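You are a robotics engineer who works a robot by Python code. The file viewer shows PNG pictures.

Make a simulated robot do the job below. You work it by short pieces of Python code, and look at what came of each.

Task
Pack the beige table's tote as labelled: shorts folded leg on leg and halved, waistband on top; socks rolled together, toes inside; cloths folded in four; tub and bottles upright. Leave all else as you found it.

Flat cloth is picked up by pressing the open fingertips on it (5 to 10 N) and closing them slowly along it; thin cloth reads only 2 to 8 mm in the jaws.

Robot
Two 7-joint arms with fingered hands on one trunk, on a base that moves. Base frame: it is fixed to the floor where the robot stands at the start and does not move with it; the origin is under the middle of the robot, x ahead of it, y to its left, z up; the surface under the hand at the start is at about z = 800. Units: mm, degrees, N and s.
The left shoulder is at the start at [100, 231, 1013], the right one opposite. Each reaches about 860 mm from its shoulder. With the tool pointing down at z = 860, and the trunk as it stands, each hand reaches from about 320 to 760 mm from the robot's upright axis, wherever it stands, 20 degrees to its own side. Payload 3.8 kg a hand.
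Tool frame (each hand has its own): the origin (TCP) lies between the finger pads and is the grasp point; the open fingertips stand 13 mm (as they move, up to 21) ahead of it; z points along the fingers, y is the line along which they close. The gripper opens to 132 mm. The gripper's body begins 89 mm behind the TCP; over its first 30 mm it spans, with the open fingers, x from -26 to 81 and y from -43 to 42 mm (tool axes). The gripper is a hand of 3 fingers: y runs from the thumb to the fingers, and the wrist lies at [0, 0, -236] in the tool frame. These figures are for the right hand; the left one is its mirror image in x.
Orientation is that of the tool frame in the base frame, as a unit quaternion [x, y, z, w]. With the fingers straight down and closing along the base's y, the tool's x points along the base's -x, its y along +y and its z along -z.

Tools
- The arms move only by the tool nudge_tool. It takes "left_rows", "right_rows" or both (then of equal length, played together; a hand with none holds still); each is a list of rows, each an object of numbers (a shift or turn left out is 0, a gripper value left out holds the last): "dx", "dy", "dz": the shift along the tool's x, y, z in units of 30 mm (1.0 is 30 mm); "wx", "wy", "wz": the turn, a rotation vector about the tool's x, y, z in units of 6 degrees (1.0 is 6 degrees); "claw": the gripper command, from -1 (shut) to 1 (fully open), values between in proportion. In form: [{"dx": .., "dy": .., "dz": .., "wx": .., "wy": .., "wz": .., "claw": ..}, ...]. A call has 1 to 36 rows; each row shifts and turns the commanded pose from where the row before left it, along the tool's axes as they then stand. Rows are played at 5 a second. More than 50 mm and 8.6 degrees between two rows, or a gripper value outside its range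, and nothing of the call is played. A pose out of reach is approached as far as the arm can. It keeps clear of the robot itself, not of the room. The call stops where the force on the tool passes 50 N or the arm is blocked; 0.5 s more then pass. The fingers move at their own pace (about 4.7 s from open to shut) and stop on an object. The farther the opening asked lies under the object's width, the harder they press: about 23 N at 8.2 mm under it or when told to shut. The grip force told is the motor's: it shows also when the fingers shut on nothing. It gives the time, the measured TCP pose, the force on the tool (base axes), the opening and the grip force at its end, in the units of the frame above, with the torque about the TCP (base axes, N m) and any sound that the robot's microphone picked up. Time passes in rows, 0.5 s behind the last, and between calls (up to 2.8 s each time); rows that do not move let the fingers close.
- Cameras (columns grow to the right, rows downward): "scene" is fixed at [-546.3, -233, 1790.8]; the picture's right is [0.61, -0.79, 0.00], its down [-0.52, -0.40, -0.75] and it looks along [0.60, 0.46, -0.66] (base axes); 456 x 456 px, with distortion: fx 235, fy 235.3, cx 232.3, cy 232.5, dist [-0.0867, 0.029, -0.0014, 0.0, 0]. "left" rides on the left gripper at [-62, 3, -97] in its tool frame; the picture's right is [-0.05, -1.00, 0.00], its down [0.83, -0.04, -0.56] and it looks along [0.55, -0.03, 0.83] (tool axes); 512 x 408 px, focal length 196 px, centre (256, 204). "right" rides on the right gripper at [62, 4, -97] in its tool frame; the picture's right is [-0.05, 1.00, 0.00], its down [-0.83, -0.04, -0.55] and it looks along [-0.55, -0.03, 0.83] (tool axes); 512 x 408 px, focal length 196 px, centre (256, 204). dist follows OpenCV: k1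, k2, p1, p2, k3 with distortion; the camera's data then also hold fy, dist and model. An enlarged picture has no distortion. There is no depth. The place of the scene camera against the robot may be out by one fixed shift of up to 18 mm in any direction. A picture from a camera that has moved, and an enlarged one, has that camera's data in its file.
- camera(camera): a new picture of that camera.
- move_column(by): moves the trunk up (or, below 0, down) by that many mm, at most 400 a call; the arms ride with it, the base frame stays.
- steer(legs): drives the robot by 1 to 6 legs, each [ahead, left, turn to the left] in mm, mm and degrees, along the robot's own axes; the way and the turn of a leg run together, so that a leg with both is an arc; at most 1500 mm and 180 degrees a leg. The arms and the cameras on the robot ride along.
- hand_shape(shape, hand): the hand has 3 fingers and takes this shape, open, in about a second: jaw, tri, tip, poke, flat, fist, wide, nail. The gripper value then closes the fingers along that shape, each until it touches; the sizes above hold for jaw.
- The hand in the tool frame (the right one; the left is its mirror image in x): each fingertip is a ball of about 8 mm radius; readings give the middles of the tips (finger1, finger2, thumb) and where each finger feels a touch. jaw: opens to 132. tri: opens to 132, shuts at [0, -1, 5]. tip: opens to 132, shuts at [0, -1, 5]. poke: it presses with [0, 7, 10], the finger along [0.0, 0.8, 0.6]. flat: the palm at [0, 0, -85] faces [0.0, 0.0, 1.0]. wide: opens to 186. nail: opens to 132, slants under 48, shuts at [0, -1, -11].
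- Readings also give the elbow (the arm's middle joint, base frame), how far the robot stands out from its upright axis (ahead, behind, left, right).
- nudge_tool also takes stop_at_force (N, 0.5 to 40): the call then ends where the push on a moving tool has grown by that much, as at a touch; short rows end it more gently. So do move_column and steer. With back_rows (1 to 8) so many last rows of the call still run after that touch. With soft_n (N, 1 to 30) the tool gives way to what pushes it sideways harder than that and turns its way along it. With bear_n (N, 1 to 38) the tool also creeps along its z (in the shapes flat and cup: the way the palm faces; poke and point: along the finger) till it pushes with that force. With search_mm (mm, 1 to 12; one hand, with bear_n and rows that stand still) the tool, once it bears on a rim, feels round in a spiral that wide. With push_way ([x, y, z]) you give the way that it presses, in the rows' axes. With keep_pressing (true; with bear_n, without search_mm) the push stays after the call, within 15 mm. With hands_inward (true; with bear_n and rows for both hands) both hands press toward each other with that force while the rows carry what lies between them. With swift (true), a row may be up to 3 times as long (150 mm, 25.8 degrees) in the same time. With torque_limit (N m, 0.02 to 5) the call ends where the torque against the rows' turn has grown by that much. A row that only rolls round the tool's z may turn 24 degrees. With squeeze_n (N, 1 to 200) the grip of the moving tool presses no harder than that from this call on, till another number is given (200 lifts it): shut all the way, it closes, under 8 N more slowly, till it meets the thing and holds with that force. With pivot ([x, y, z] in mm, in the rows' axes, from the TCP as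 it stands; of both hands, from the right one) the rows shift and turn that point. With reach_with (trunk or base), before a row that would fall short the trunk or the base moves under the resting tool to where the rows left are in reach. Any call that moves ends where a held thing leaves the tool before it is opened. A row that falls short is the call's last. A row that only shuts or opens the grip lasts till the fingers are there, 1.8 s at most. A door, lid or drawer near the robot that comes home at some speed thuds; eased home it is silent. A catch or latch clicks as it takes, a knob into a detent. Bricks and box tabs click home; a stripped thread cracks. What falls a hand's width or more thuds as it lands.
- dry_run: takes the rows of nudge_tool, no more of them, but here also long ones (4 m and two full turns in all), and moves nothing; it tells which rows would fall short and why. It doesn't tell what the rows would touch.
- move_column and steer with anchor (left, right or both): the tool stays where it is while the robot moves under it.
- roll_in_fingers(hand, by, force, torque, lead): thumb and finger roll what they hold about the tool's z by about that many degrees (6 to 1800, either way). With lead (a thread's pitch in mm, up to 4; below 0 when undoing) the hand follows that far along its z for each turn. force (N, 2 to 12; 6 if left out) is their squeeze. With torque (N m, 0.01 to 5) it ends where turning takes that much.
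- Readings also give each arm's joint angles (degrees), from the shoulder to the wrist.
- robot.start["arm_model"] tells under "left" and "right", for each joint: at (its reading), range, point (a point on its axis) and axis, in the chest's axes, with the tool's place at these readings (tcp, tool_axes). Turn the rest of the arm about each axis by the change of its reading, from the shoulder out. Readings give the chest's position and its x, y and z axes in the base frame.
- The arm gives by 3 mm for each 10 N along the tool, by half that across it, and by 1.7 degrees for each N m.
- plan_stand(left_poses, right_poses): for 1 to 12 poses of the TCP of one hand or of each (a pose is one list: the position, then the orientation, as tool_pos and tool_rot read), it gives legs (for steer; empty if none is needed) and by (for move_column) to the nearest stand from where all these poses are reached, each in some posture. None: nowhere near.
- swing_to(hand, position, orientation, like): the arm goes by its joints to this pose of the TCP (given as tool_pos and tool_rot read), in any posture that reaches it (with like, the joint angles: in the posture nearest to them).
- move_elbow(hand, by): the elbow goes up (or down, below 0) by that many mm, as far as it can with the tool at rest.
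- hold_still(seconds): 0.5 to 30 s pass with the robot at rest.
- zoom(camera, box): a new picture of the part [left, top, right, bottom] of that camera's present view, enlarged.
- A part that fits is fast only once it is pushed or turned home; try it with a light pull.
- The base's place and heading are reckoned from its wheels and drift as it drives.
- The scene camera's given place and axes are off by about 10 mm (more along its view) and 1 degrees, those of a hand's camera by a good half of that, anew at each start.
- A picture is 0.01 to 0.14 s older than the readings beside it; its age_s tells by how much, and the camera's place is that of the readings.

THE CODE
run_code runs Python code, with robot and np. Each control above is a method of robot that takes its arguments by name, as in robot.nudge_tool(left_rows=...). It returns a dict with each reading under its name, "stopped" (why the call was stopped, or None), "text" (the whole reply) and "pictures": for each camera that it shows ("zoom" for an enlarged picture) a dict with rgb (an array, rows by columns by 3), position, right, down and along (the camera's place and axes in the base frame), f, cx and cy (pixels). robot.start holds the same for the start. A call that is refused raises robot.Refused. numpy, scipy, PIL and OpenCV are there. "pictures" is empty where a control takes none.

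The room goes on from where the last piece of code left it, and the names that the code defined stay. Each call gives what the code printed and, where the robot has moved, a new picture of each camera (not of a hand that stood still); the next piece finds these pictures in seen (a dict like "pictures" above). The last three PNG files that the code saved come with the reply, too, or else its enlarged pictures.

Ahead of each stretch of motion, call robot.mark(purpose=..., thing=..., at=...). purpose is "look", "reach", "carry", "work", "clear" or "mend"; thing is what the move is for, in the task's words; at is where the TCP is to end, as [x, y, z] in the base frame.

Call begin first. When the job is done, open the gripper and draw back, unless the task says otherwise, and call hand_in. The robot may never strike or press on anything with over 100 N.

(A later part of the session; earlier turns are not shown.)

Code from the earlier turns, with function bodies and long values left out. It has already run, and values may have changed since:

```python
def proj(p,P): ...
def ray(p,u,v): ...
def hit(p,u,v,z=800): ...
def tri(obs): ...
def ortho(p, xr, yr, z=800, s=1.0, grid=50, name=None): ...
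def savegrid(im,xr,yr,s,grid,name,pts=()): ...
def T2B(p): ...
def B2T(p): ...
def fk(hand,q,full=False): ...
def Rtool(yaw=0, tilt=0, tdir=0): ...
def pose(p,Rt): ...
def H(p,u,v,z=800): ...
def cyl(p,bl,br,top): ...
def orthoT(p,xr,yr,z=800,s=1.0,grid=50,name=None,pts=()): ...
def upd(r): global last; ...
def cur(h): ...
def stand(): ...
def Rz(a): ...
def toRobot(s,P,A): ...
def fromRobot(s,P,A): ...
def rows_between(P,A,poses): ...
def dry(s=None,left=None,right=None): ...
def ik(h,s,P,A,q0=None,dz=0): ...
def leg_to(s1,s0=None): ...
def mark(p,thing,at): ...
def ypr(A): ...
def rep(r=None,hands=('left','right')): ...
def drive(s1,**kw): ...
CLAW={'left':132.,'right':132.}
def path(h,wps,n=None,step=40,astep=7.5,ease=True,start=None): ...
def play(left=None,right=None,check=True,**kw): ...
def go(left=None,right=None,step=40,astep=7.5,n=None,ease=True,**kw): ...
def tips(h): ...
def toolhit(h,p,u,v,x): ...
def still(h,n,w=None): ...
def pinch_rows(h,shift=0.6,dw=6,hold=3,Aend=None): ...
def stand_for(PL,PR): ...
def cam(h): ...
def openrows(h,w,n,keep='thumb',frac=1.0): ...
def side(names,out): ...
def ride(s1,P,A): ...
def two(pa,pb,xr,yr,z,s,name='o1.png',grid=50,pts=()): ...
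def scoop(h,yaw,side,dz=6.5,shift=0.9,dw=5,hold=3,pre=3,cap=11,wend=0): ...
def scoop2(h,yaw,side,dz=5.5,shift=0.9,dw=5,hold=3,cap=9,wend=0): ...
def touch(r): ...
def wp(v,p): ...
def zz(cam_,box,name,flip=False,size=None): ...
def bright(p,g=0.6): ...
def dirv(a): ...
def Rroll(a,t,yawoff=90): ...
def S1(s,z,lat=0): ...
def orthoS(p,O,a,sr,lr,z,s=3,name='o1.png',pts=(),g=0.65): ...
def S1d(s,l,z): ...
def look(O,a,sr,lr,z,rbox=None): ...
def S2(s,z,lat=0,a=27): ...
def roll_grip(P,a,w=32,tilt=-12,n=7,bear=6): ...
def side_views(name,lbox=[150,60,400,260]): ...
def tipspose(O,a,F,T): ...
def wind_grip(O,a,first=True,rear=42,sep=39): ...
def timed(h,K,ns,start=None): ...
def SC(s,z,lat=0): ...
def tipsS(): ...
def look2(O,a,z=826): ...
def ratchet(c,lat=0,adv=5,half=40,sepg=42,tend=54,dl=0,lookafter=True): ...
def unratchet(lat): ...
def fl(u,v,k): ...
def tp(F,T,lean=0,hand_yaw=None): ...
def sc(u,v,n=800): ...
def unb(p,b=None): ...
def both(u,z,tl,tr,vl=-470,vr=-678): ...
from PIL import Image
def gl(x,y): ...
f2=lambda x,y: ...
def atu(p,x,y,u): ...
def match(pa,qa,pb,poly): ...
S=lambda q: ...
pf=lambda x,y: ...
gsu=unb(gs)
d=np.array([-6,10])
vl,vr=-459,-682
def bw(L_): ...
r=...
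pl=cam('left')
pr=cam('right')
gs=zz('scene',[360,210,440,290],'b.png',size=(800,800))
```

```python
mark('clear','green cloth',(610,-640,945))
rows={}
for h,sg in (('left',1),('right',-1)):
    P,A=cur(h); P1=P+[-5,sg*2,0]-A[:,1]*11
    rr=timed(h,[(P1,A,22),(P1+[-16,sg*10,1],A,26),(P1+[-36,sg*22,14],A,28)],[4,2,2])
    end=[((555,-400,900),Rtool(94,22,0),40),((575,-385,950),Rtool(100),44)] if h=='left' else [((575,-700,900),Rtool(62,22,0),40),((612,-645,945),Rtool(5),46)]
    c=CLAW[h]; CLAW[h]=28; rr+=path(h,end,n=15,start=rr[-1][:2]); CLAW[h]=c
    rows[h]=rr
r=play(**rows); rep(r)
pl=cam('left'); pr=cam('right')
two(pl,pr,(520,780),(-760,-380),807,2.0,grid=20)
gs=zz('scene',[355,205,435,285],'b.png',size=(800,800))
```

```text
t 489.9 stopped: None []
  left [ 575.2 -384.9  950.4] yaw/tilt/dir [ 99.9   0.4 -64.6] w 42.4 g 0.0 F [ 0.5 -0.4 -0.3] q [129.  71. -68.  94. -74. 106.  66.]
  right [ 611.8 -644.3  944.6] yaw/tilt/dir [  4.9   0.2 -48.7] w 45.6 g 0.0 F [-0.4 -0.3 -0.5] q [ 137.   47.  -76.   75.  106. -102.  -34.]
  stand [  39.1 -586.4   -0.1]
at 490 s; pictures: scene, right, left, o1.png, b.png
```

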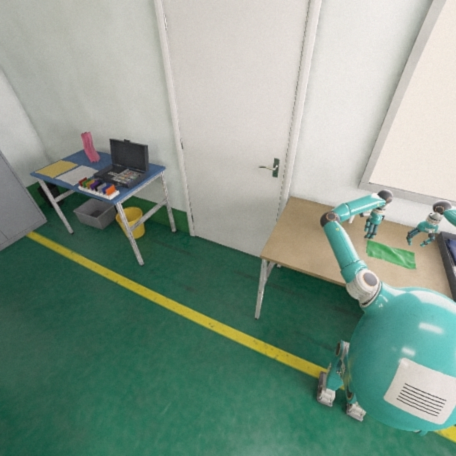

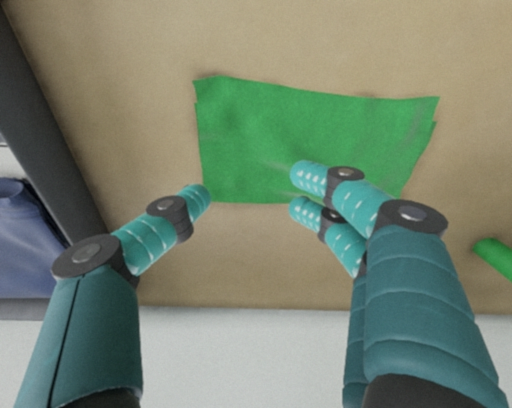

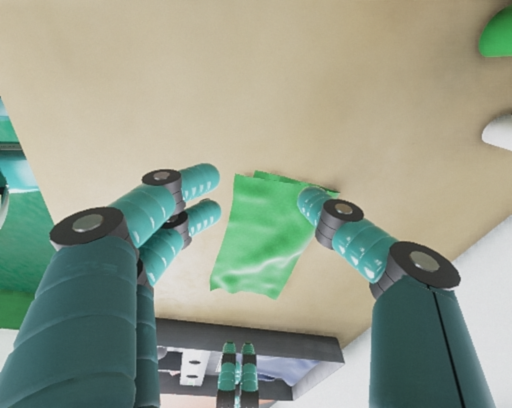

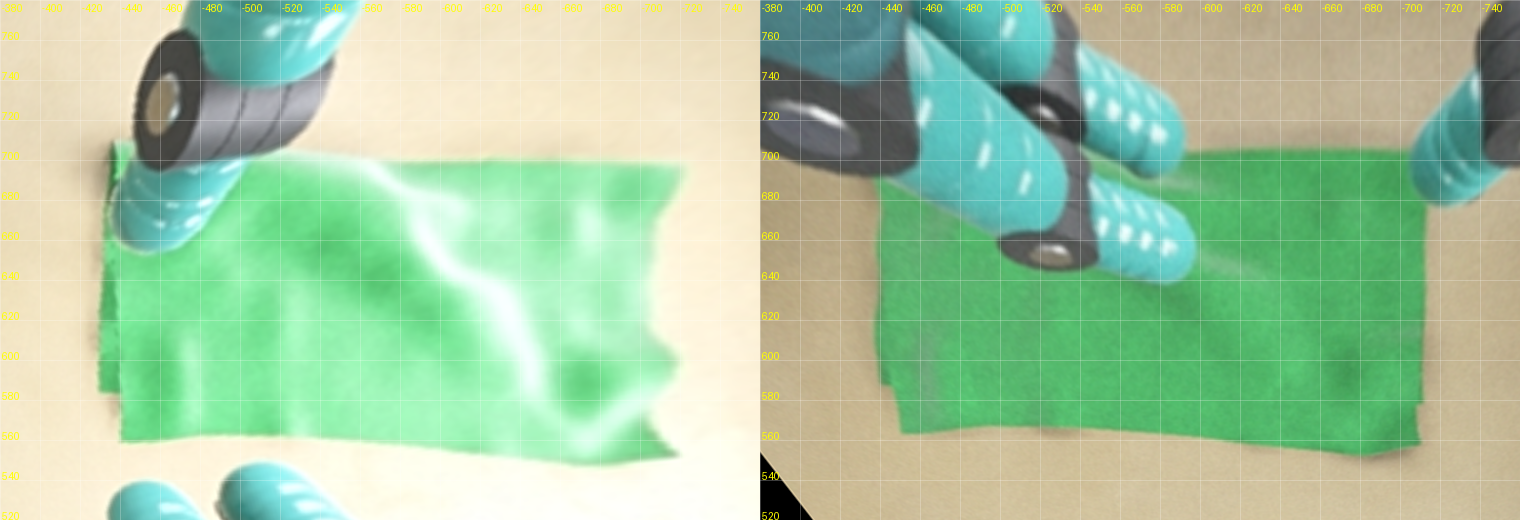

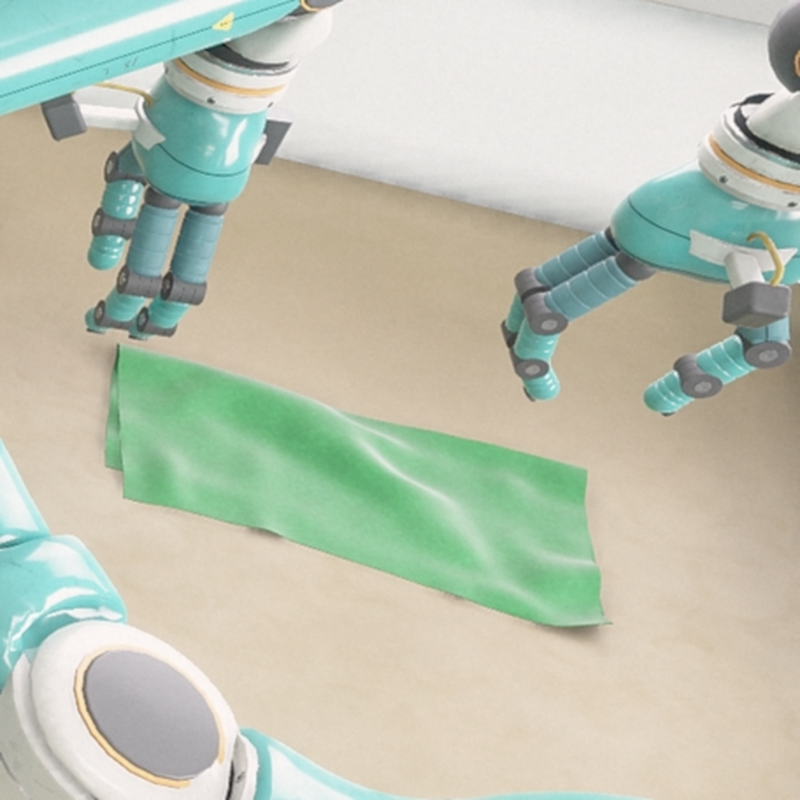

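```python
mark('reach','green cloth',(630,-575,819))
Ag=Rtool(-1)
r=go(right=[((626,-586,875),Rtool(0),46),((630,-575,840),Ag,46),((630,-575,822),Ag,46)],step=32); rep(r,('right',))
mark('work','green cloth',(650,-575,818))
P,A=cur('right')
r=play(right=still('right',4,46)+[(P+[4*i,0,0],A,46) for i in range(1,6)],bear_n=1.8); rep(r,('right',))
pl=cam('left'); pr=cam('right')
two(pl,pr,(520,780),(-760,-380),807,2.0,grid=20)
gs=zz('scene',[355,205,435,285],'b.png',size=(800,800))
```

```text
t 491.6 stopped: None []
  right [ 629.2 -575.3  821.7] yaw/tilt/dir [  -1.2    0.3 -141.7] w 45.6 g 0.1 F [-0.4 -0.3 -0.4] q [128.  34. -80.  68.  99. -91. -27.]
  stand [  39.1 -586.4   -0.1]
t 493.7 stopped: None []
  right [ 649.2 -575.1  816.4] yaw/tilt/dir [  -1.     0.3 -160.1] w 45.6 g 0.0 F [-1.2 -0.4  2. ] q [128.  31. -80.  61.  98. -91. -32.]
  stand [  39.1 -586.4   -0.1]
at 494 s; pictures: scene, right, o1.png, b.png
```

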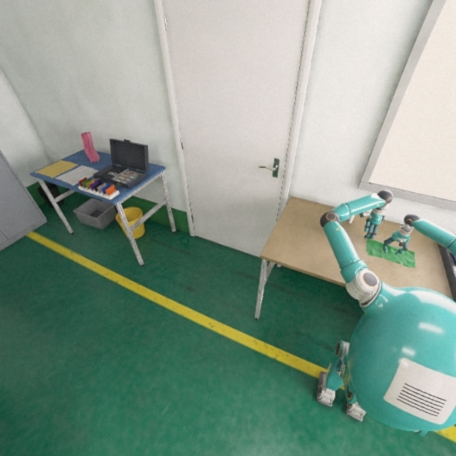

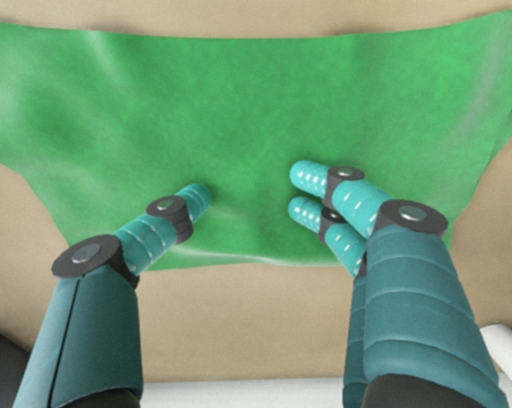

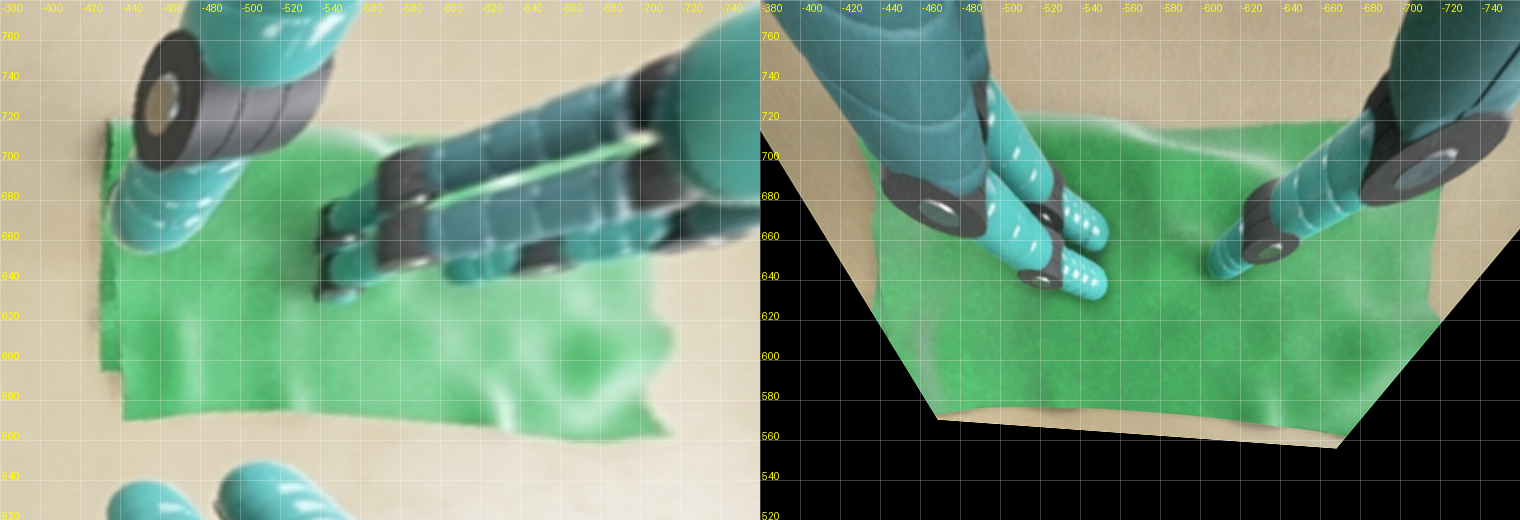

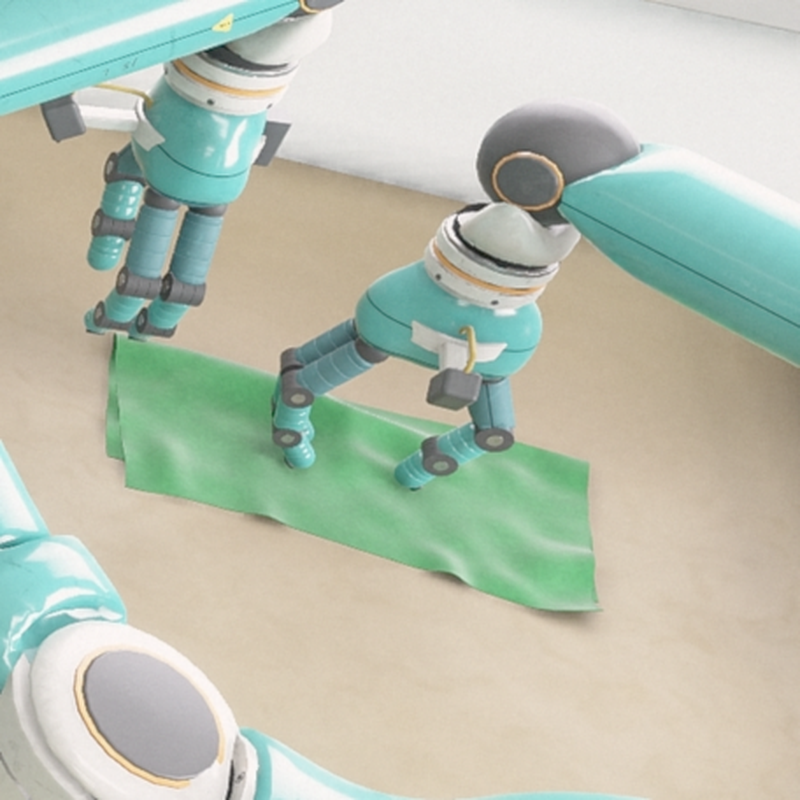

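```python
mark('mend','green cloth',(584,-655,816))
P,A=cur('right'); Ar=Rtool(3); Al=Rtool(100)
r=go(left=[((556,-455,880),Al,44),((548.5,-483,845),Al,44),((548.5,-483,820),Al,44)],
     right=[(P+[-2,-2,22],A,46),((600,-622,848),Ar,46),((564,-655,838),Ar,46),((564,-655,820),Ar,46)],step=22); rep(r)
pl=cam('left'); pr=cam('right')
two(pl,pr,(520,780),(-760,-380),807,2.0,grid=20)
print(tips('left'),tips('right'))
```

```text
t 496.2 stopped: None []
  left [ 548.7 -482.8  819.7] yaw/tilt/dir [99.9  0.3 70.4] w 42.4 g 0.0 F [ 0.8 -0.3 -0.2] q [121.  59. -74. 105. -82.  92.  83.]
  right [ 564.4 -654.8  818.5] yaw/tilt/dir [2.9 0.5 9.3] w 45.6 g 0.0 F [-0.2 -0.2 -0.2] q [124.  53. -78.  98.  98. -89. -20.]
  stand [  39.1 -586.4   -0.1]
[array([ 518.2, -476.5,  814.4]), array([ 520.6, -498.9,  814.8]), array([ 579.3, -477.7,  815.2])] [array([ 550.3, -624.7,  813.6]), array([ 575.1, -623.3,  813.6]), array([ 566.3, -686. ,  814.1])]
at 496 s; pictures: scene, right, left, o1.png
```

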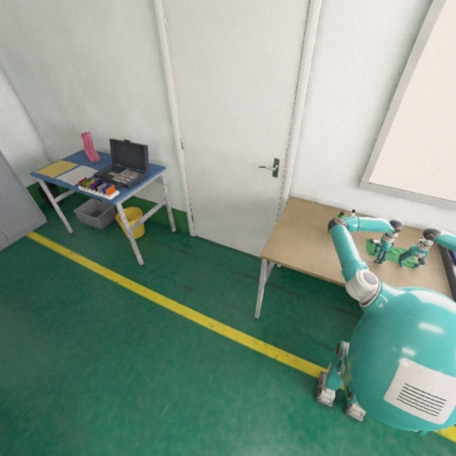

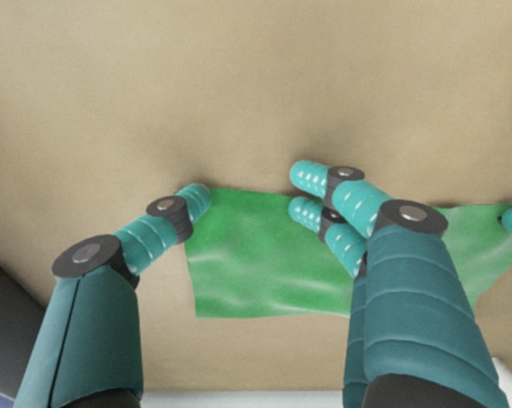

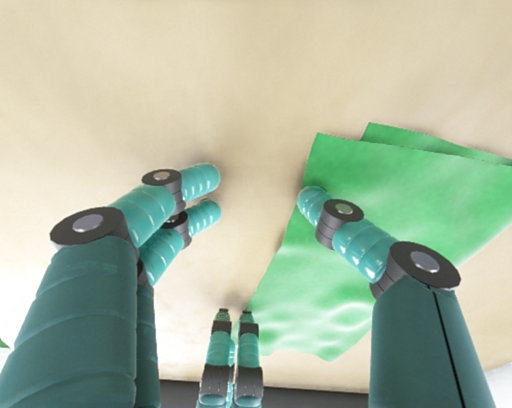

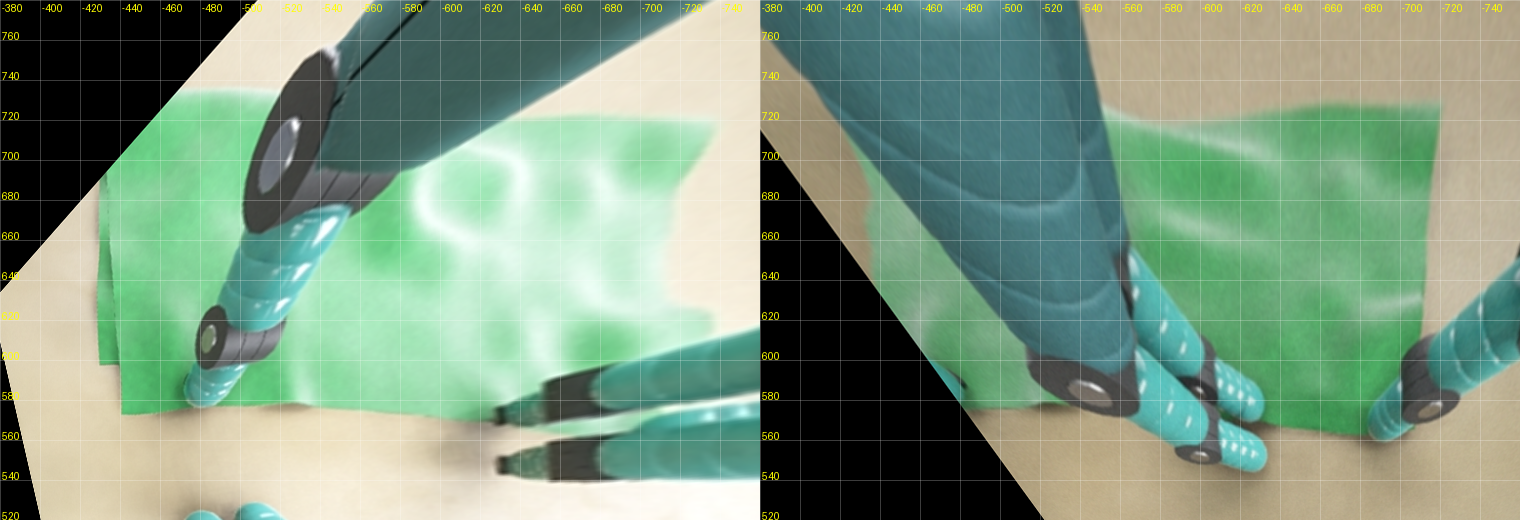

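```python
rows={}
for h,dd in (('left',18),('right',20)):
    P,A=cur(h); w=CLAW[h]; P=P+[1,0,0]
    rows[h]=[(P-[0,0,2],A,w)]*5+[(P+[dd*i/6,0,-2],A,w) for i in range(1,7)]
r=play(**rows,bear_n=2.2); rep(r)
pl=cam('left'); pr=cam('right')
two(pl,pr,(520,780),(-760,-380),807,2.0,grid=20)
gs=zz('scene',[355,205,435,285],'b.png',size=(800,800))
```

```text
t 498.8 stopped: None []
  left [ 567.4 -482.2  816.8] yaw/tilt/dir [100.    0.2 133.8] w 43.2 g 0.0 F [-0.5 -0.8  2.5] q [120.  58. -74. 100. -83.  92.  79.]
  right [ 584.8 -654.9  816. ] yaw/tilt/dir [ 3.   0.4 13.8] w 46.2 g 0.1 F [-1.  -0.4  2.3] q [124.  51. -78.  93.  98. -90. -24.]
  stand [  39.1 -586.4   -0.1]
at 499 s; pictures: scene, right, left, o1.png, b.png
```

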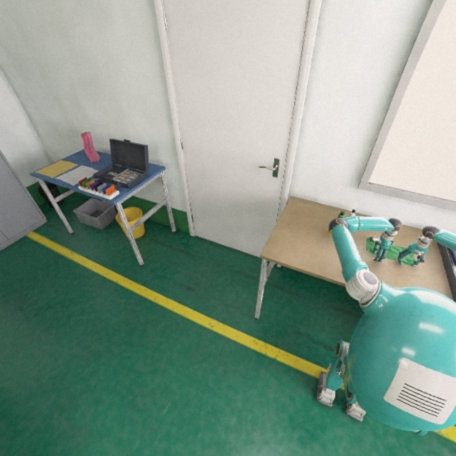

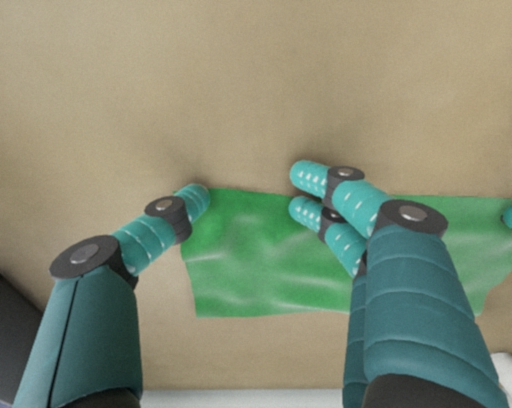

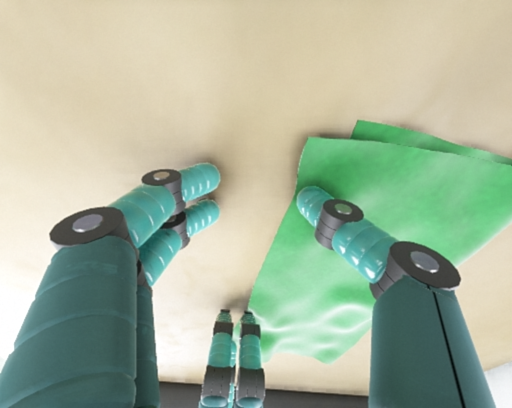

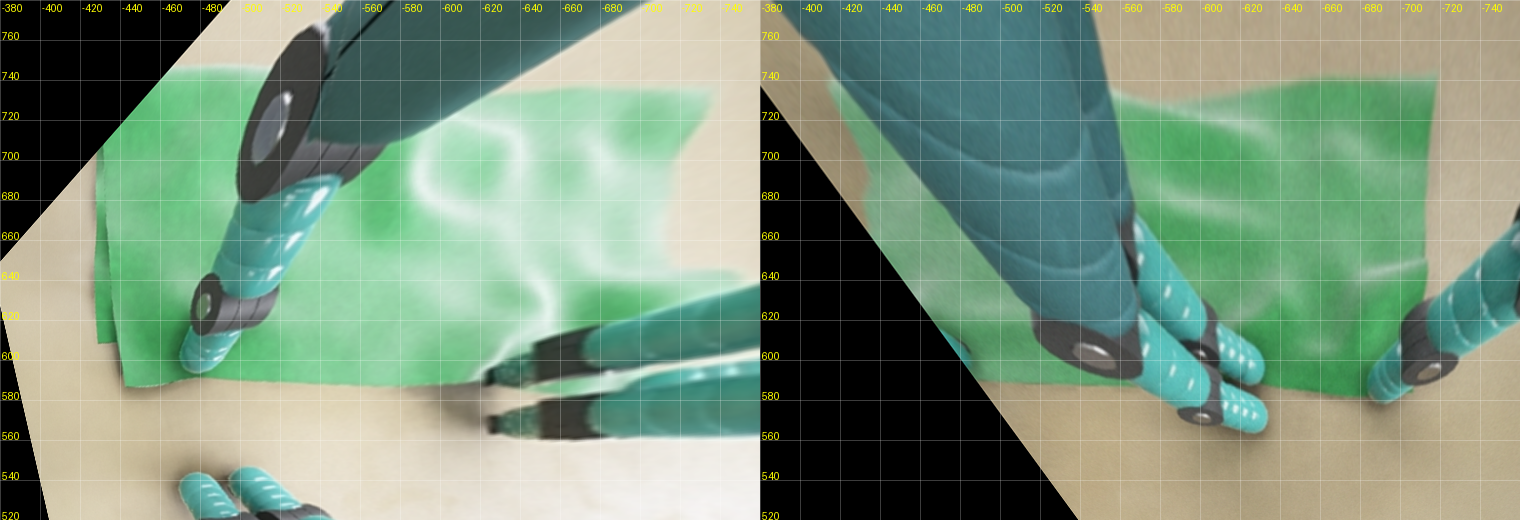

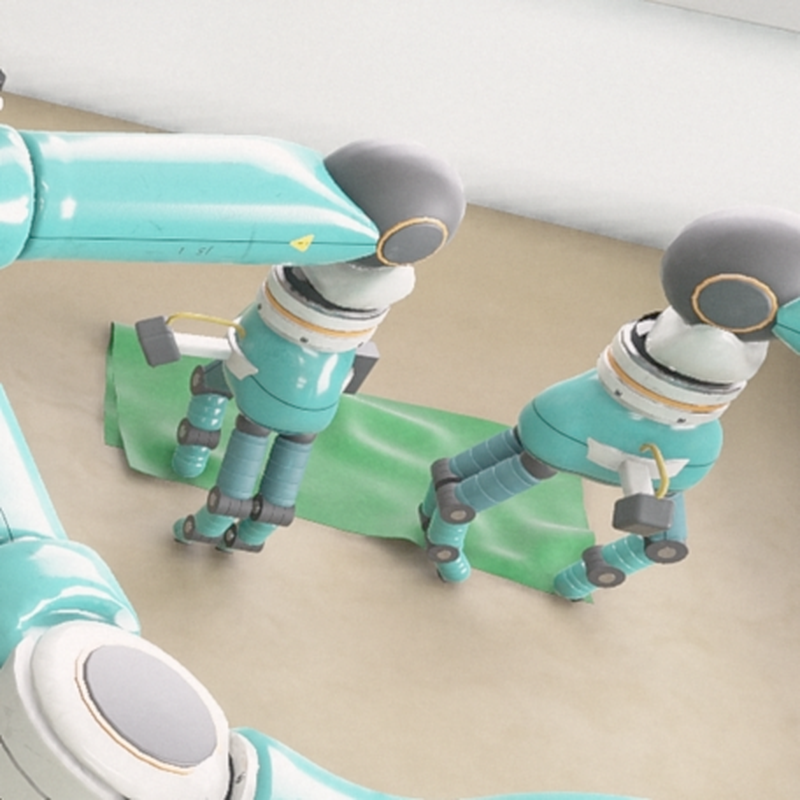

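```python
mark('reach','green cloth',(660,-573,818))
PL,AL=cur('left'); P,A=cur('right'); Ag=Rtool(-0.5)
r=go(left=[(PL+[-2,2,25],AL,44),((565,-430,890),AL,44),((585,-388,950),AL,44)],
     right=[(P+[0,0,24],A,46),((622,-614,856),Ag,42),((660,-573,845),Ag,42),((660,-573,821),Ag,42)],step=22); rep(r)
pl=cam('left'); pr=cam('right')
two(pl,pr,(540,800),(-760,-380),807,2.0,grid=20)
```

```text
t 501.3 stopped: None []
  left [ 584.3 -387.9  949.7] yaw/tilt/dir [99.9  0.3 70.4] w 43.6 g 0.0 F [ 0.6 -0.3 -0.3] q [129.  69. -67.  92. -75. 106.  65.]
  right [ 660.6 -573.3  820. ] yaw/tilt/dir [ -0.4   0.2 173.7] w 42.2 g 0.1 F [-0.4 -0.2 -0.3] q [128.  29. -79.  56.  97. -92. -35.]
  stand [  39.1 -586.4   -0.1]
at 501 s; pictures: scene, right, left, o1.png
```

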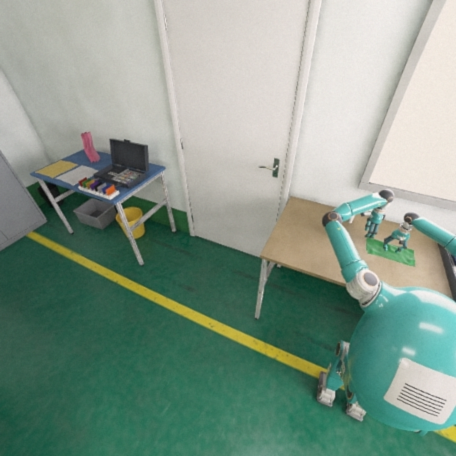

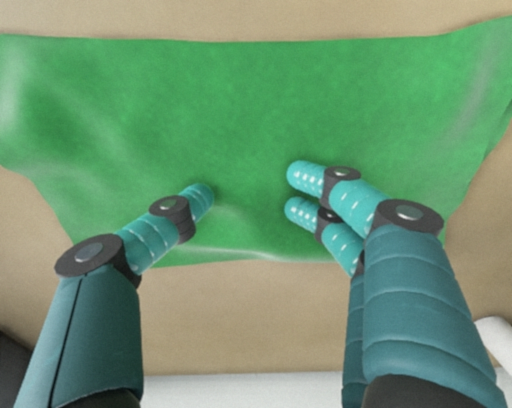

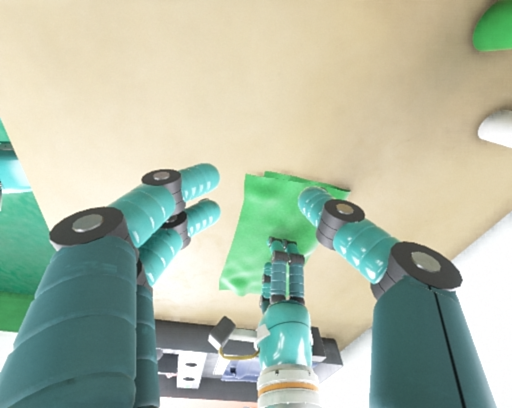

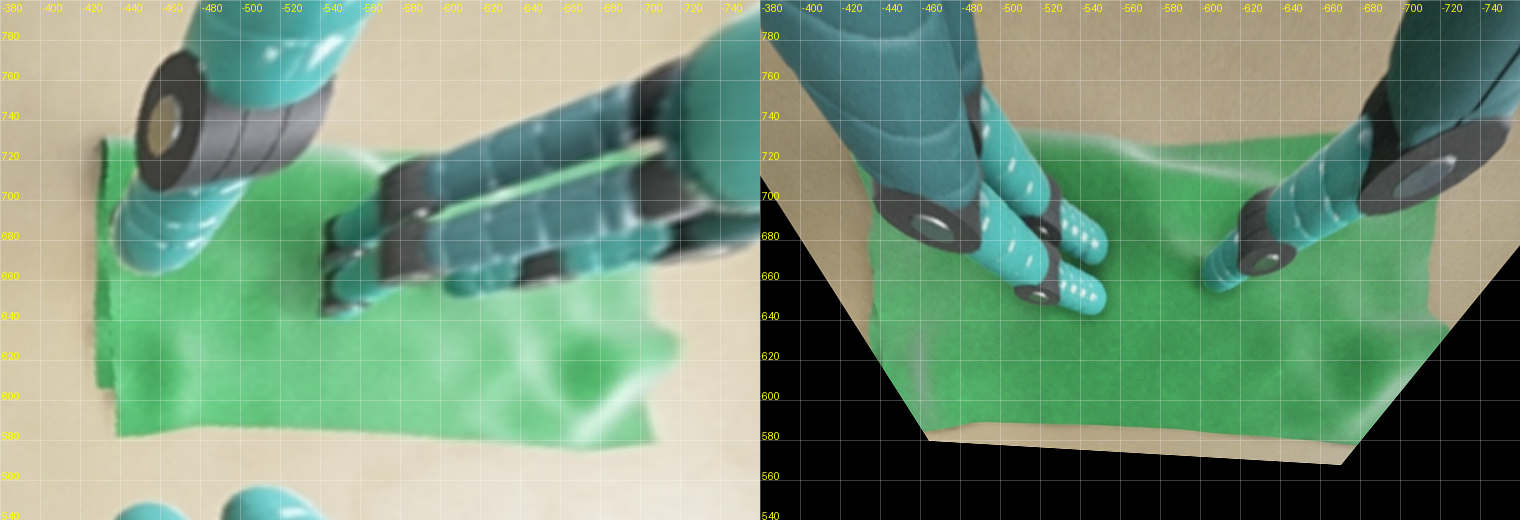

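```python
r=play(right=still('right',4,42)+pinch_rows('right',shift=0,dw=4.5,hold=4),bear_n=7.5)
rep(r,('right',))
zb=zz('right',[106,40,406,320],'b.png',flip=True,size=(1024,816))
```

```text
t 507.2 stopped: None []
  right [ 660.  -572.9  814.2] yaw/tilt/dir [-0.3  0.1 83.7] w 9.0 g 23.1 F [-0.4 -0.7  7.9] q [127.  29. -79.  57.  96. -91. -35.]
  stand [  39.1 -586.4   -0.1]
at 507 s; pictures: scene, right, b.png
```

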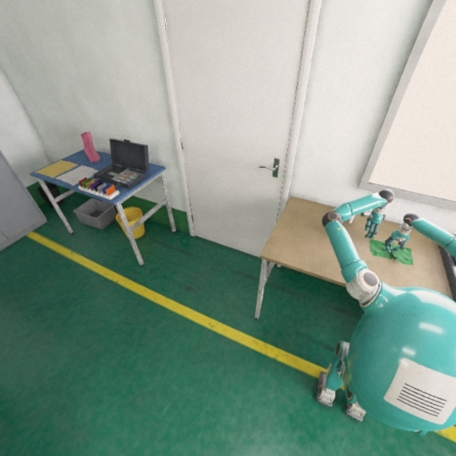

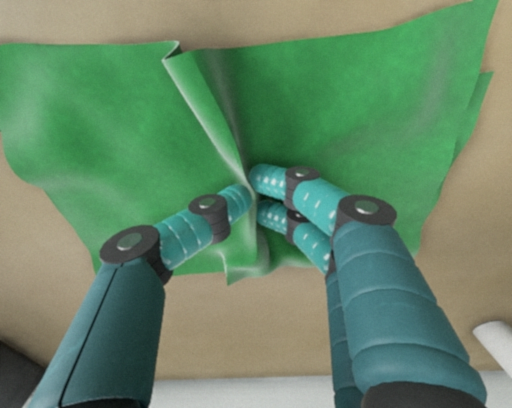

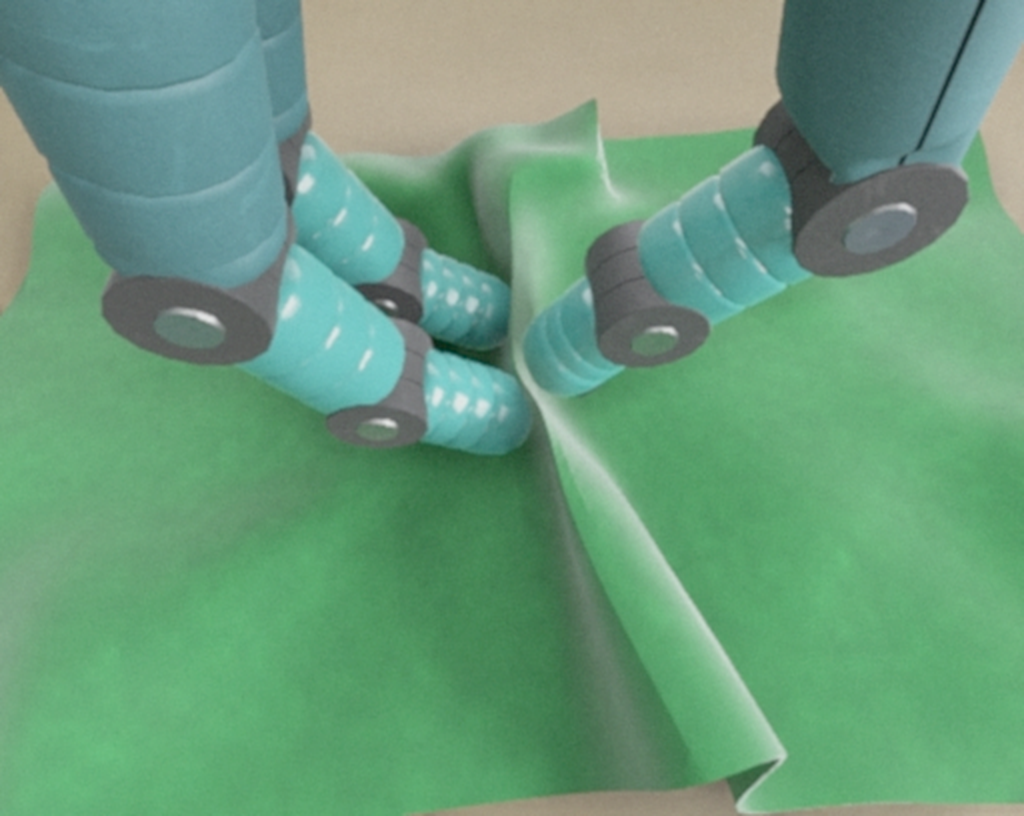

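```python
mark('work','green cloth',(570,-590,1015))
P,A=cur('right')
r=play(right=timed('right',[(P+[0,0,12],A,0),(P+[-4,0,80],A,0),(np.array([625,-578,985.]),Rtool(8),0),(np.array([590,-588,1015.]),Rtool(18),0)],[2,4,4,3]))
rep(r,('right',))
pl=cam('left'); pr=cam('right')
za=zz('left',[150,200,358,408],'a.png',size=(1000,800))
zb=zz('scene',[380,215,440,275],'b.png',size=(800,800))
side(['a.png','b.png'],'c.png')
```

```text
t 510.2 stopped: None []
  right [ 591.4 -588.7 1011.5] yaw/tilt/dir [  17.8    0.2 -177.2] w 6.8 g 22.7 F [-0.4 -0.2 -0.5] q [ 145.   37.  -75.   64.  109. -108.  -46.]
  stand [  39.1 -586.4   -0.1]
at 513 s; pictures: scene, right, c.png
```

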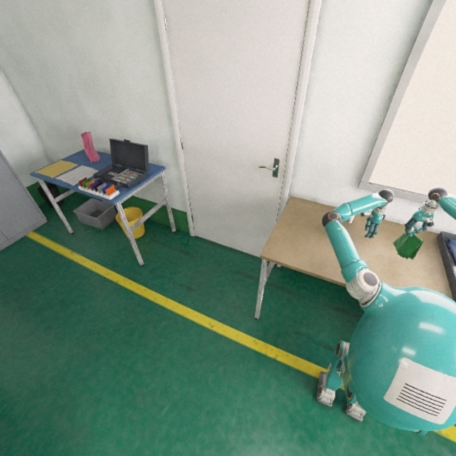

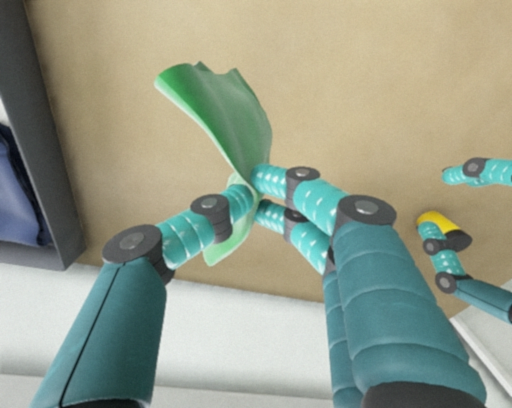

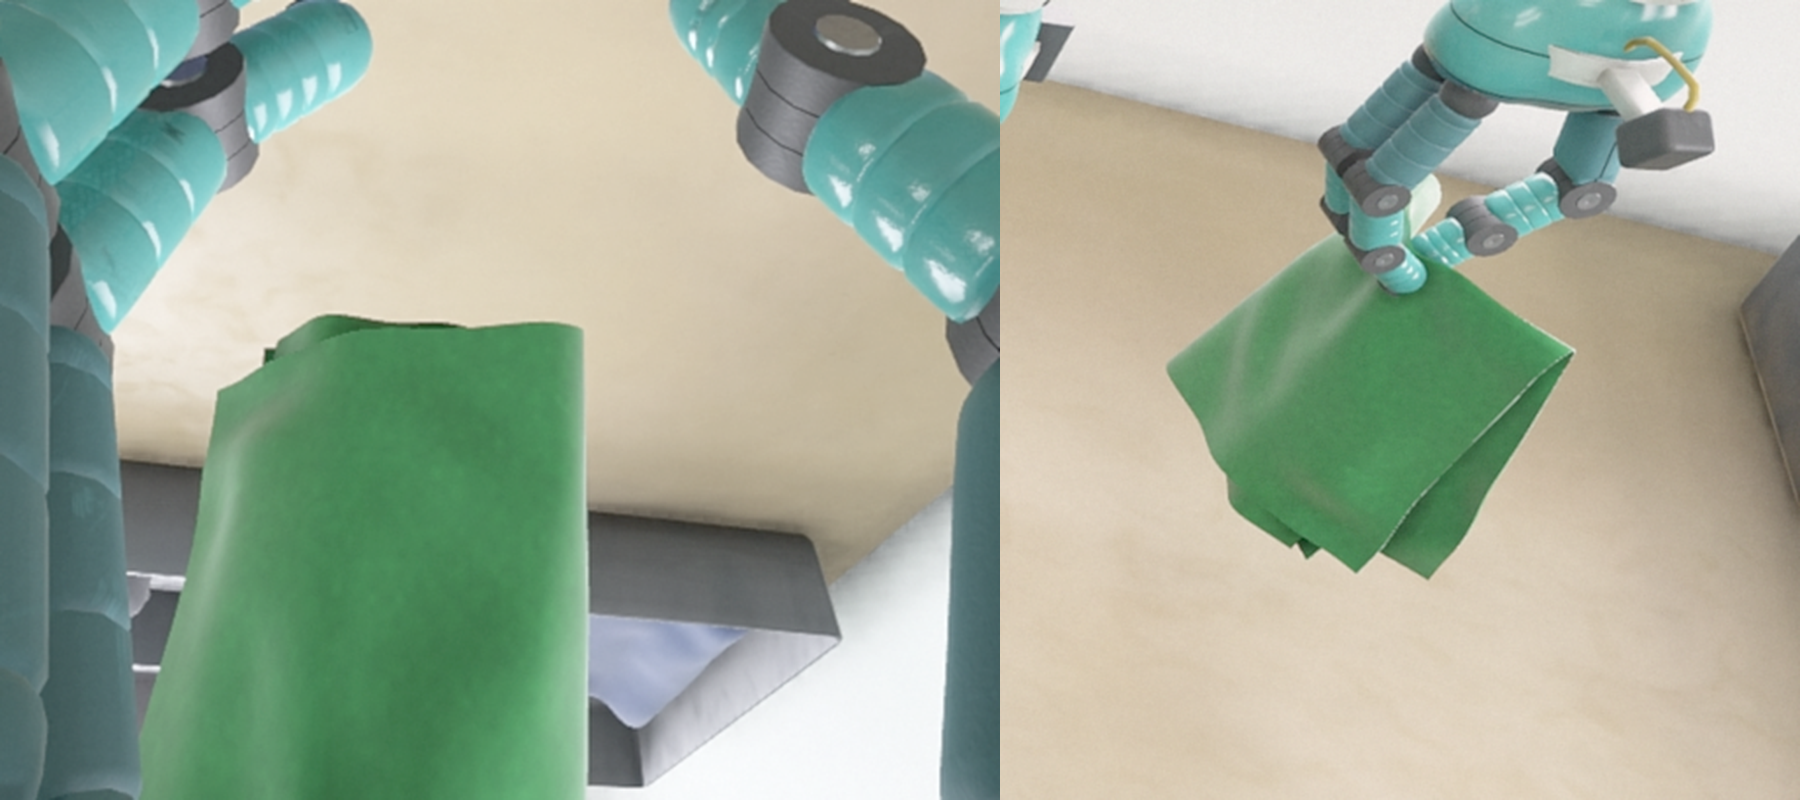

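```python
mark('reach','tub',(658,-210,867))
r=go(left=[((654,-215,935),Rtool(115),72)],step=25); rep(r,('left',))
pl=cam('left')
t1=zz('left',[176,60,336,188],'a.png',flip=True,size=(1024,816))
Image.fromarray(pl['rgb'][::-1,::-1]).resize((1024,816)).save('b.png')
```

```text
t 515.4 stopped: None []
  left [ 652.7 -214.8  934.6] yaw/tilt/dir [ 115.4    0.3 -128.5] w 71.0 g 0.1 F [ 0.8 -0.8 -0.5] q [125.  76. -71.  66. -82. 106.  46.]
  stand [  39.1 -586.4   -0.1]
at 517 s; pictures: scene, left, a.png, b.png
```

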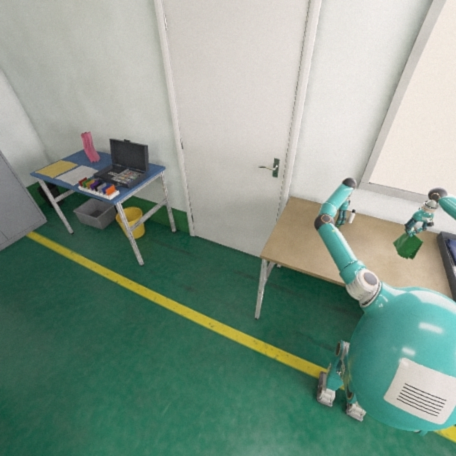

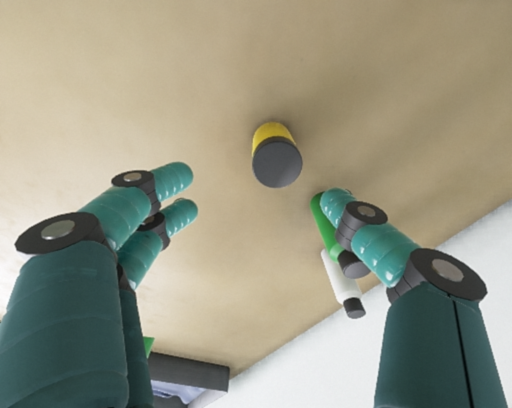

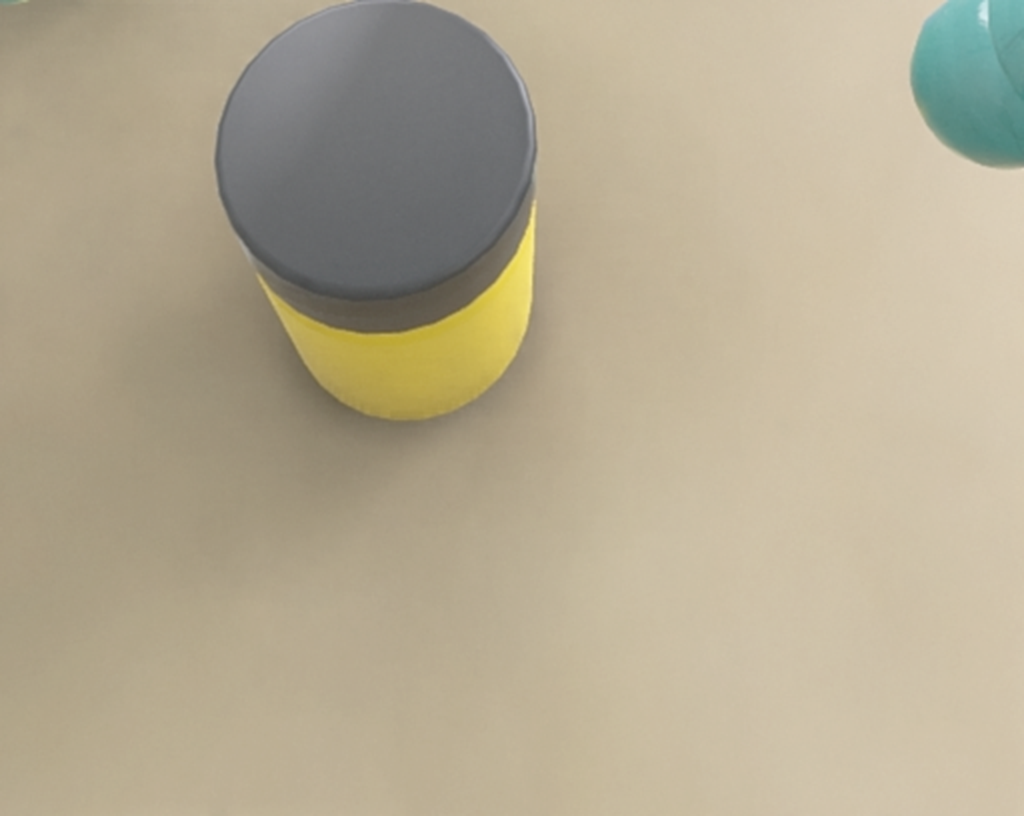

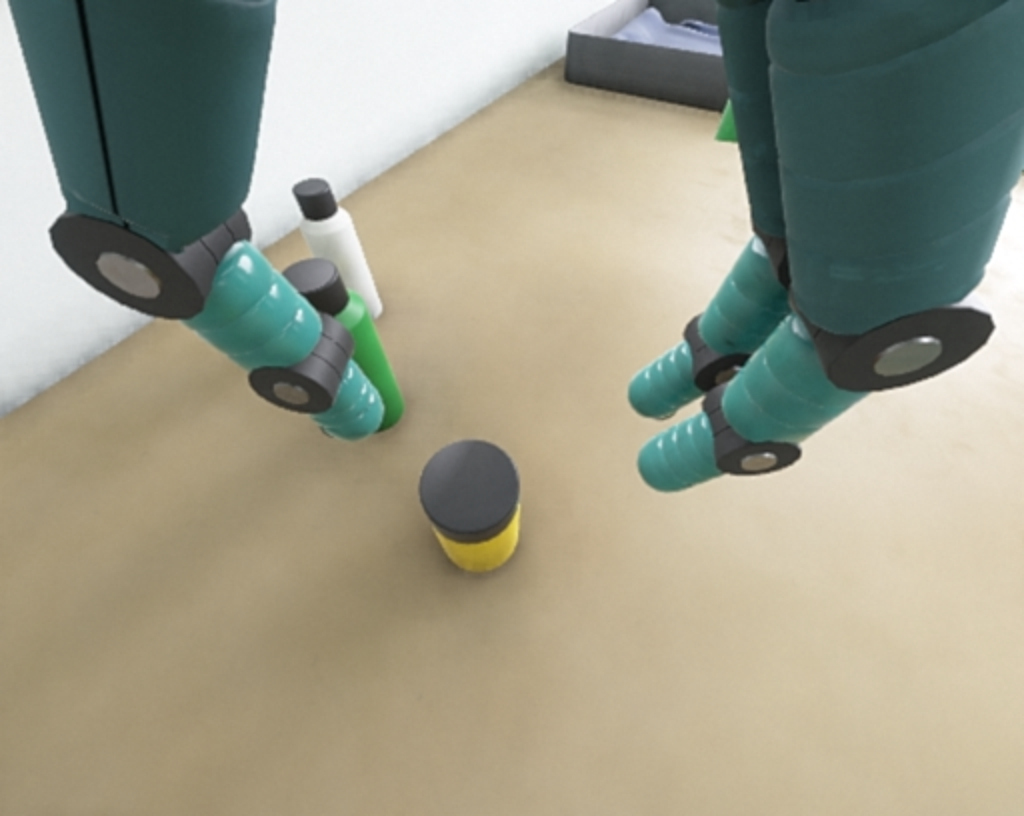

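```python
def circ(p,pts,z):
    Q=np.array([H(p,*q,z)[:2] for q in pts]); M=np.c_[2*Q,np.ones(len(Q))]; s=np.linalg.lstsq(M,(Q**2).sum(1),rcond=None)[0]
    r_=np.sqrt(s[2]+s[0]**2+s[1]**2); return s[:2].round(1),round(2*r_,1),np.std(np.linalg.norm(Q-s[:2],axis=1)).round(2)
lid=[f2(*q) for q in [(216,160),(236,85),(290,25),(370,-2),(460,15),(520,75),(537,145),(515,220),(455,278),(370,300),(290,283),(236,230)]]
foot=[f2(*q) for q in [(320,385),(360,410),(405,420),(455,410),(500,378),(525,335)]]
for z in (868,872,876): print(z,circ(t1,lid,z))
print('foot',circ(t1,foot,804.5))
low=[f2(*q) for q in [(270,290),(320,322),(380,333),(440,320),(495,285),(525,235)]]
for z in (850,855,860): print(z,circ(t1,low,z))
# calibration of the camera against its own fingertips
for t in tips('left'): print(t,proj(pl,T2B(t)))
```

```text
868 (array([ 672.1, -212. ]), np.float64(44.9), np.float64(0.13))
872 (array([ 670.9, -210.7]), np.float64(43.8), np.float64(0.12))
876 (array([ 669.7, -209.4]), np.float64(42.7), np.float64(0.12))
foot (array([ 670.2, -210.2]), np.float64(44.4), np.float64(0.11))
850 (array([ 672.9, -212.8]), np.float64(46.2), np.float64(0.13))
855 (array([ 671.5, -211.4]), np.float64(44.9), np.float64(0.13))
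860 (array([ 670.2, -209.9]), np.float64(43.7), np.float64(0.12))
[ 607.5 -222.8  929.6] [180.  174.1]
[ 618.4 -244.2  929.7] [187.2 208.6]
[ 692.8 -196.   931. ] [328.6 200.8]
at 517 s; pictures: none, as the robot has not moved
```

```python
Al=Rtool(115); Pt=np.array([670.4,-210.3,864])-1.2*Al[:,1]
mark('reach','tub',Pt)
r=go(left=[(Pt+[-2,-1,42],Al,68),(Pt,Al,62)],step=18); rep(r,('left',))
r=play(left=timed('left',[(Pt,Al,40),(Pt,Al,25),(Pt,Al,25)],[4,2,2]),squeeze_n=14); rep(r,('left',))
t2=zz('left',[156,110,356,270],'a.png',flip=True,size=(1024,816))
```

```text
t 519.5 stopped: None []
  left [ 672.2 -210.   864.7] yaw/tilt/dir [114.9   0.3 -12.1] w 62.0 g 0.0 F [ 0.3 -0.6 -0.3] q [118.  74. -72.  66. -84.  98.  44.]
  stand [  39.1 -586.4   -0.1]
t 522.4 stopped: None []
  left [ 671.8 -209.6  863.5] yaw/tilt/dir [114.9   0.4  85. ] w 35.6 g 10.9 F [ 0.5 -0.2 -0.1] q [118.  74. -72.  66. -84.  98.  44.]
  stand [  39.1 -586.4   -0.1]
at 523 s; pictures: scene, left, a.png
```

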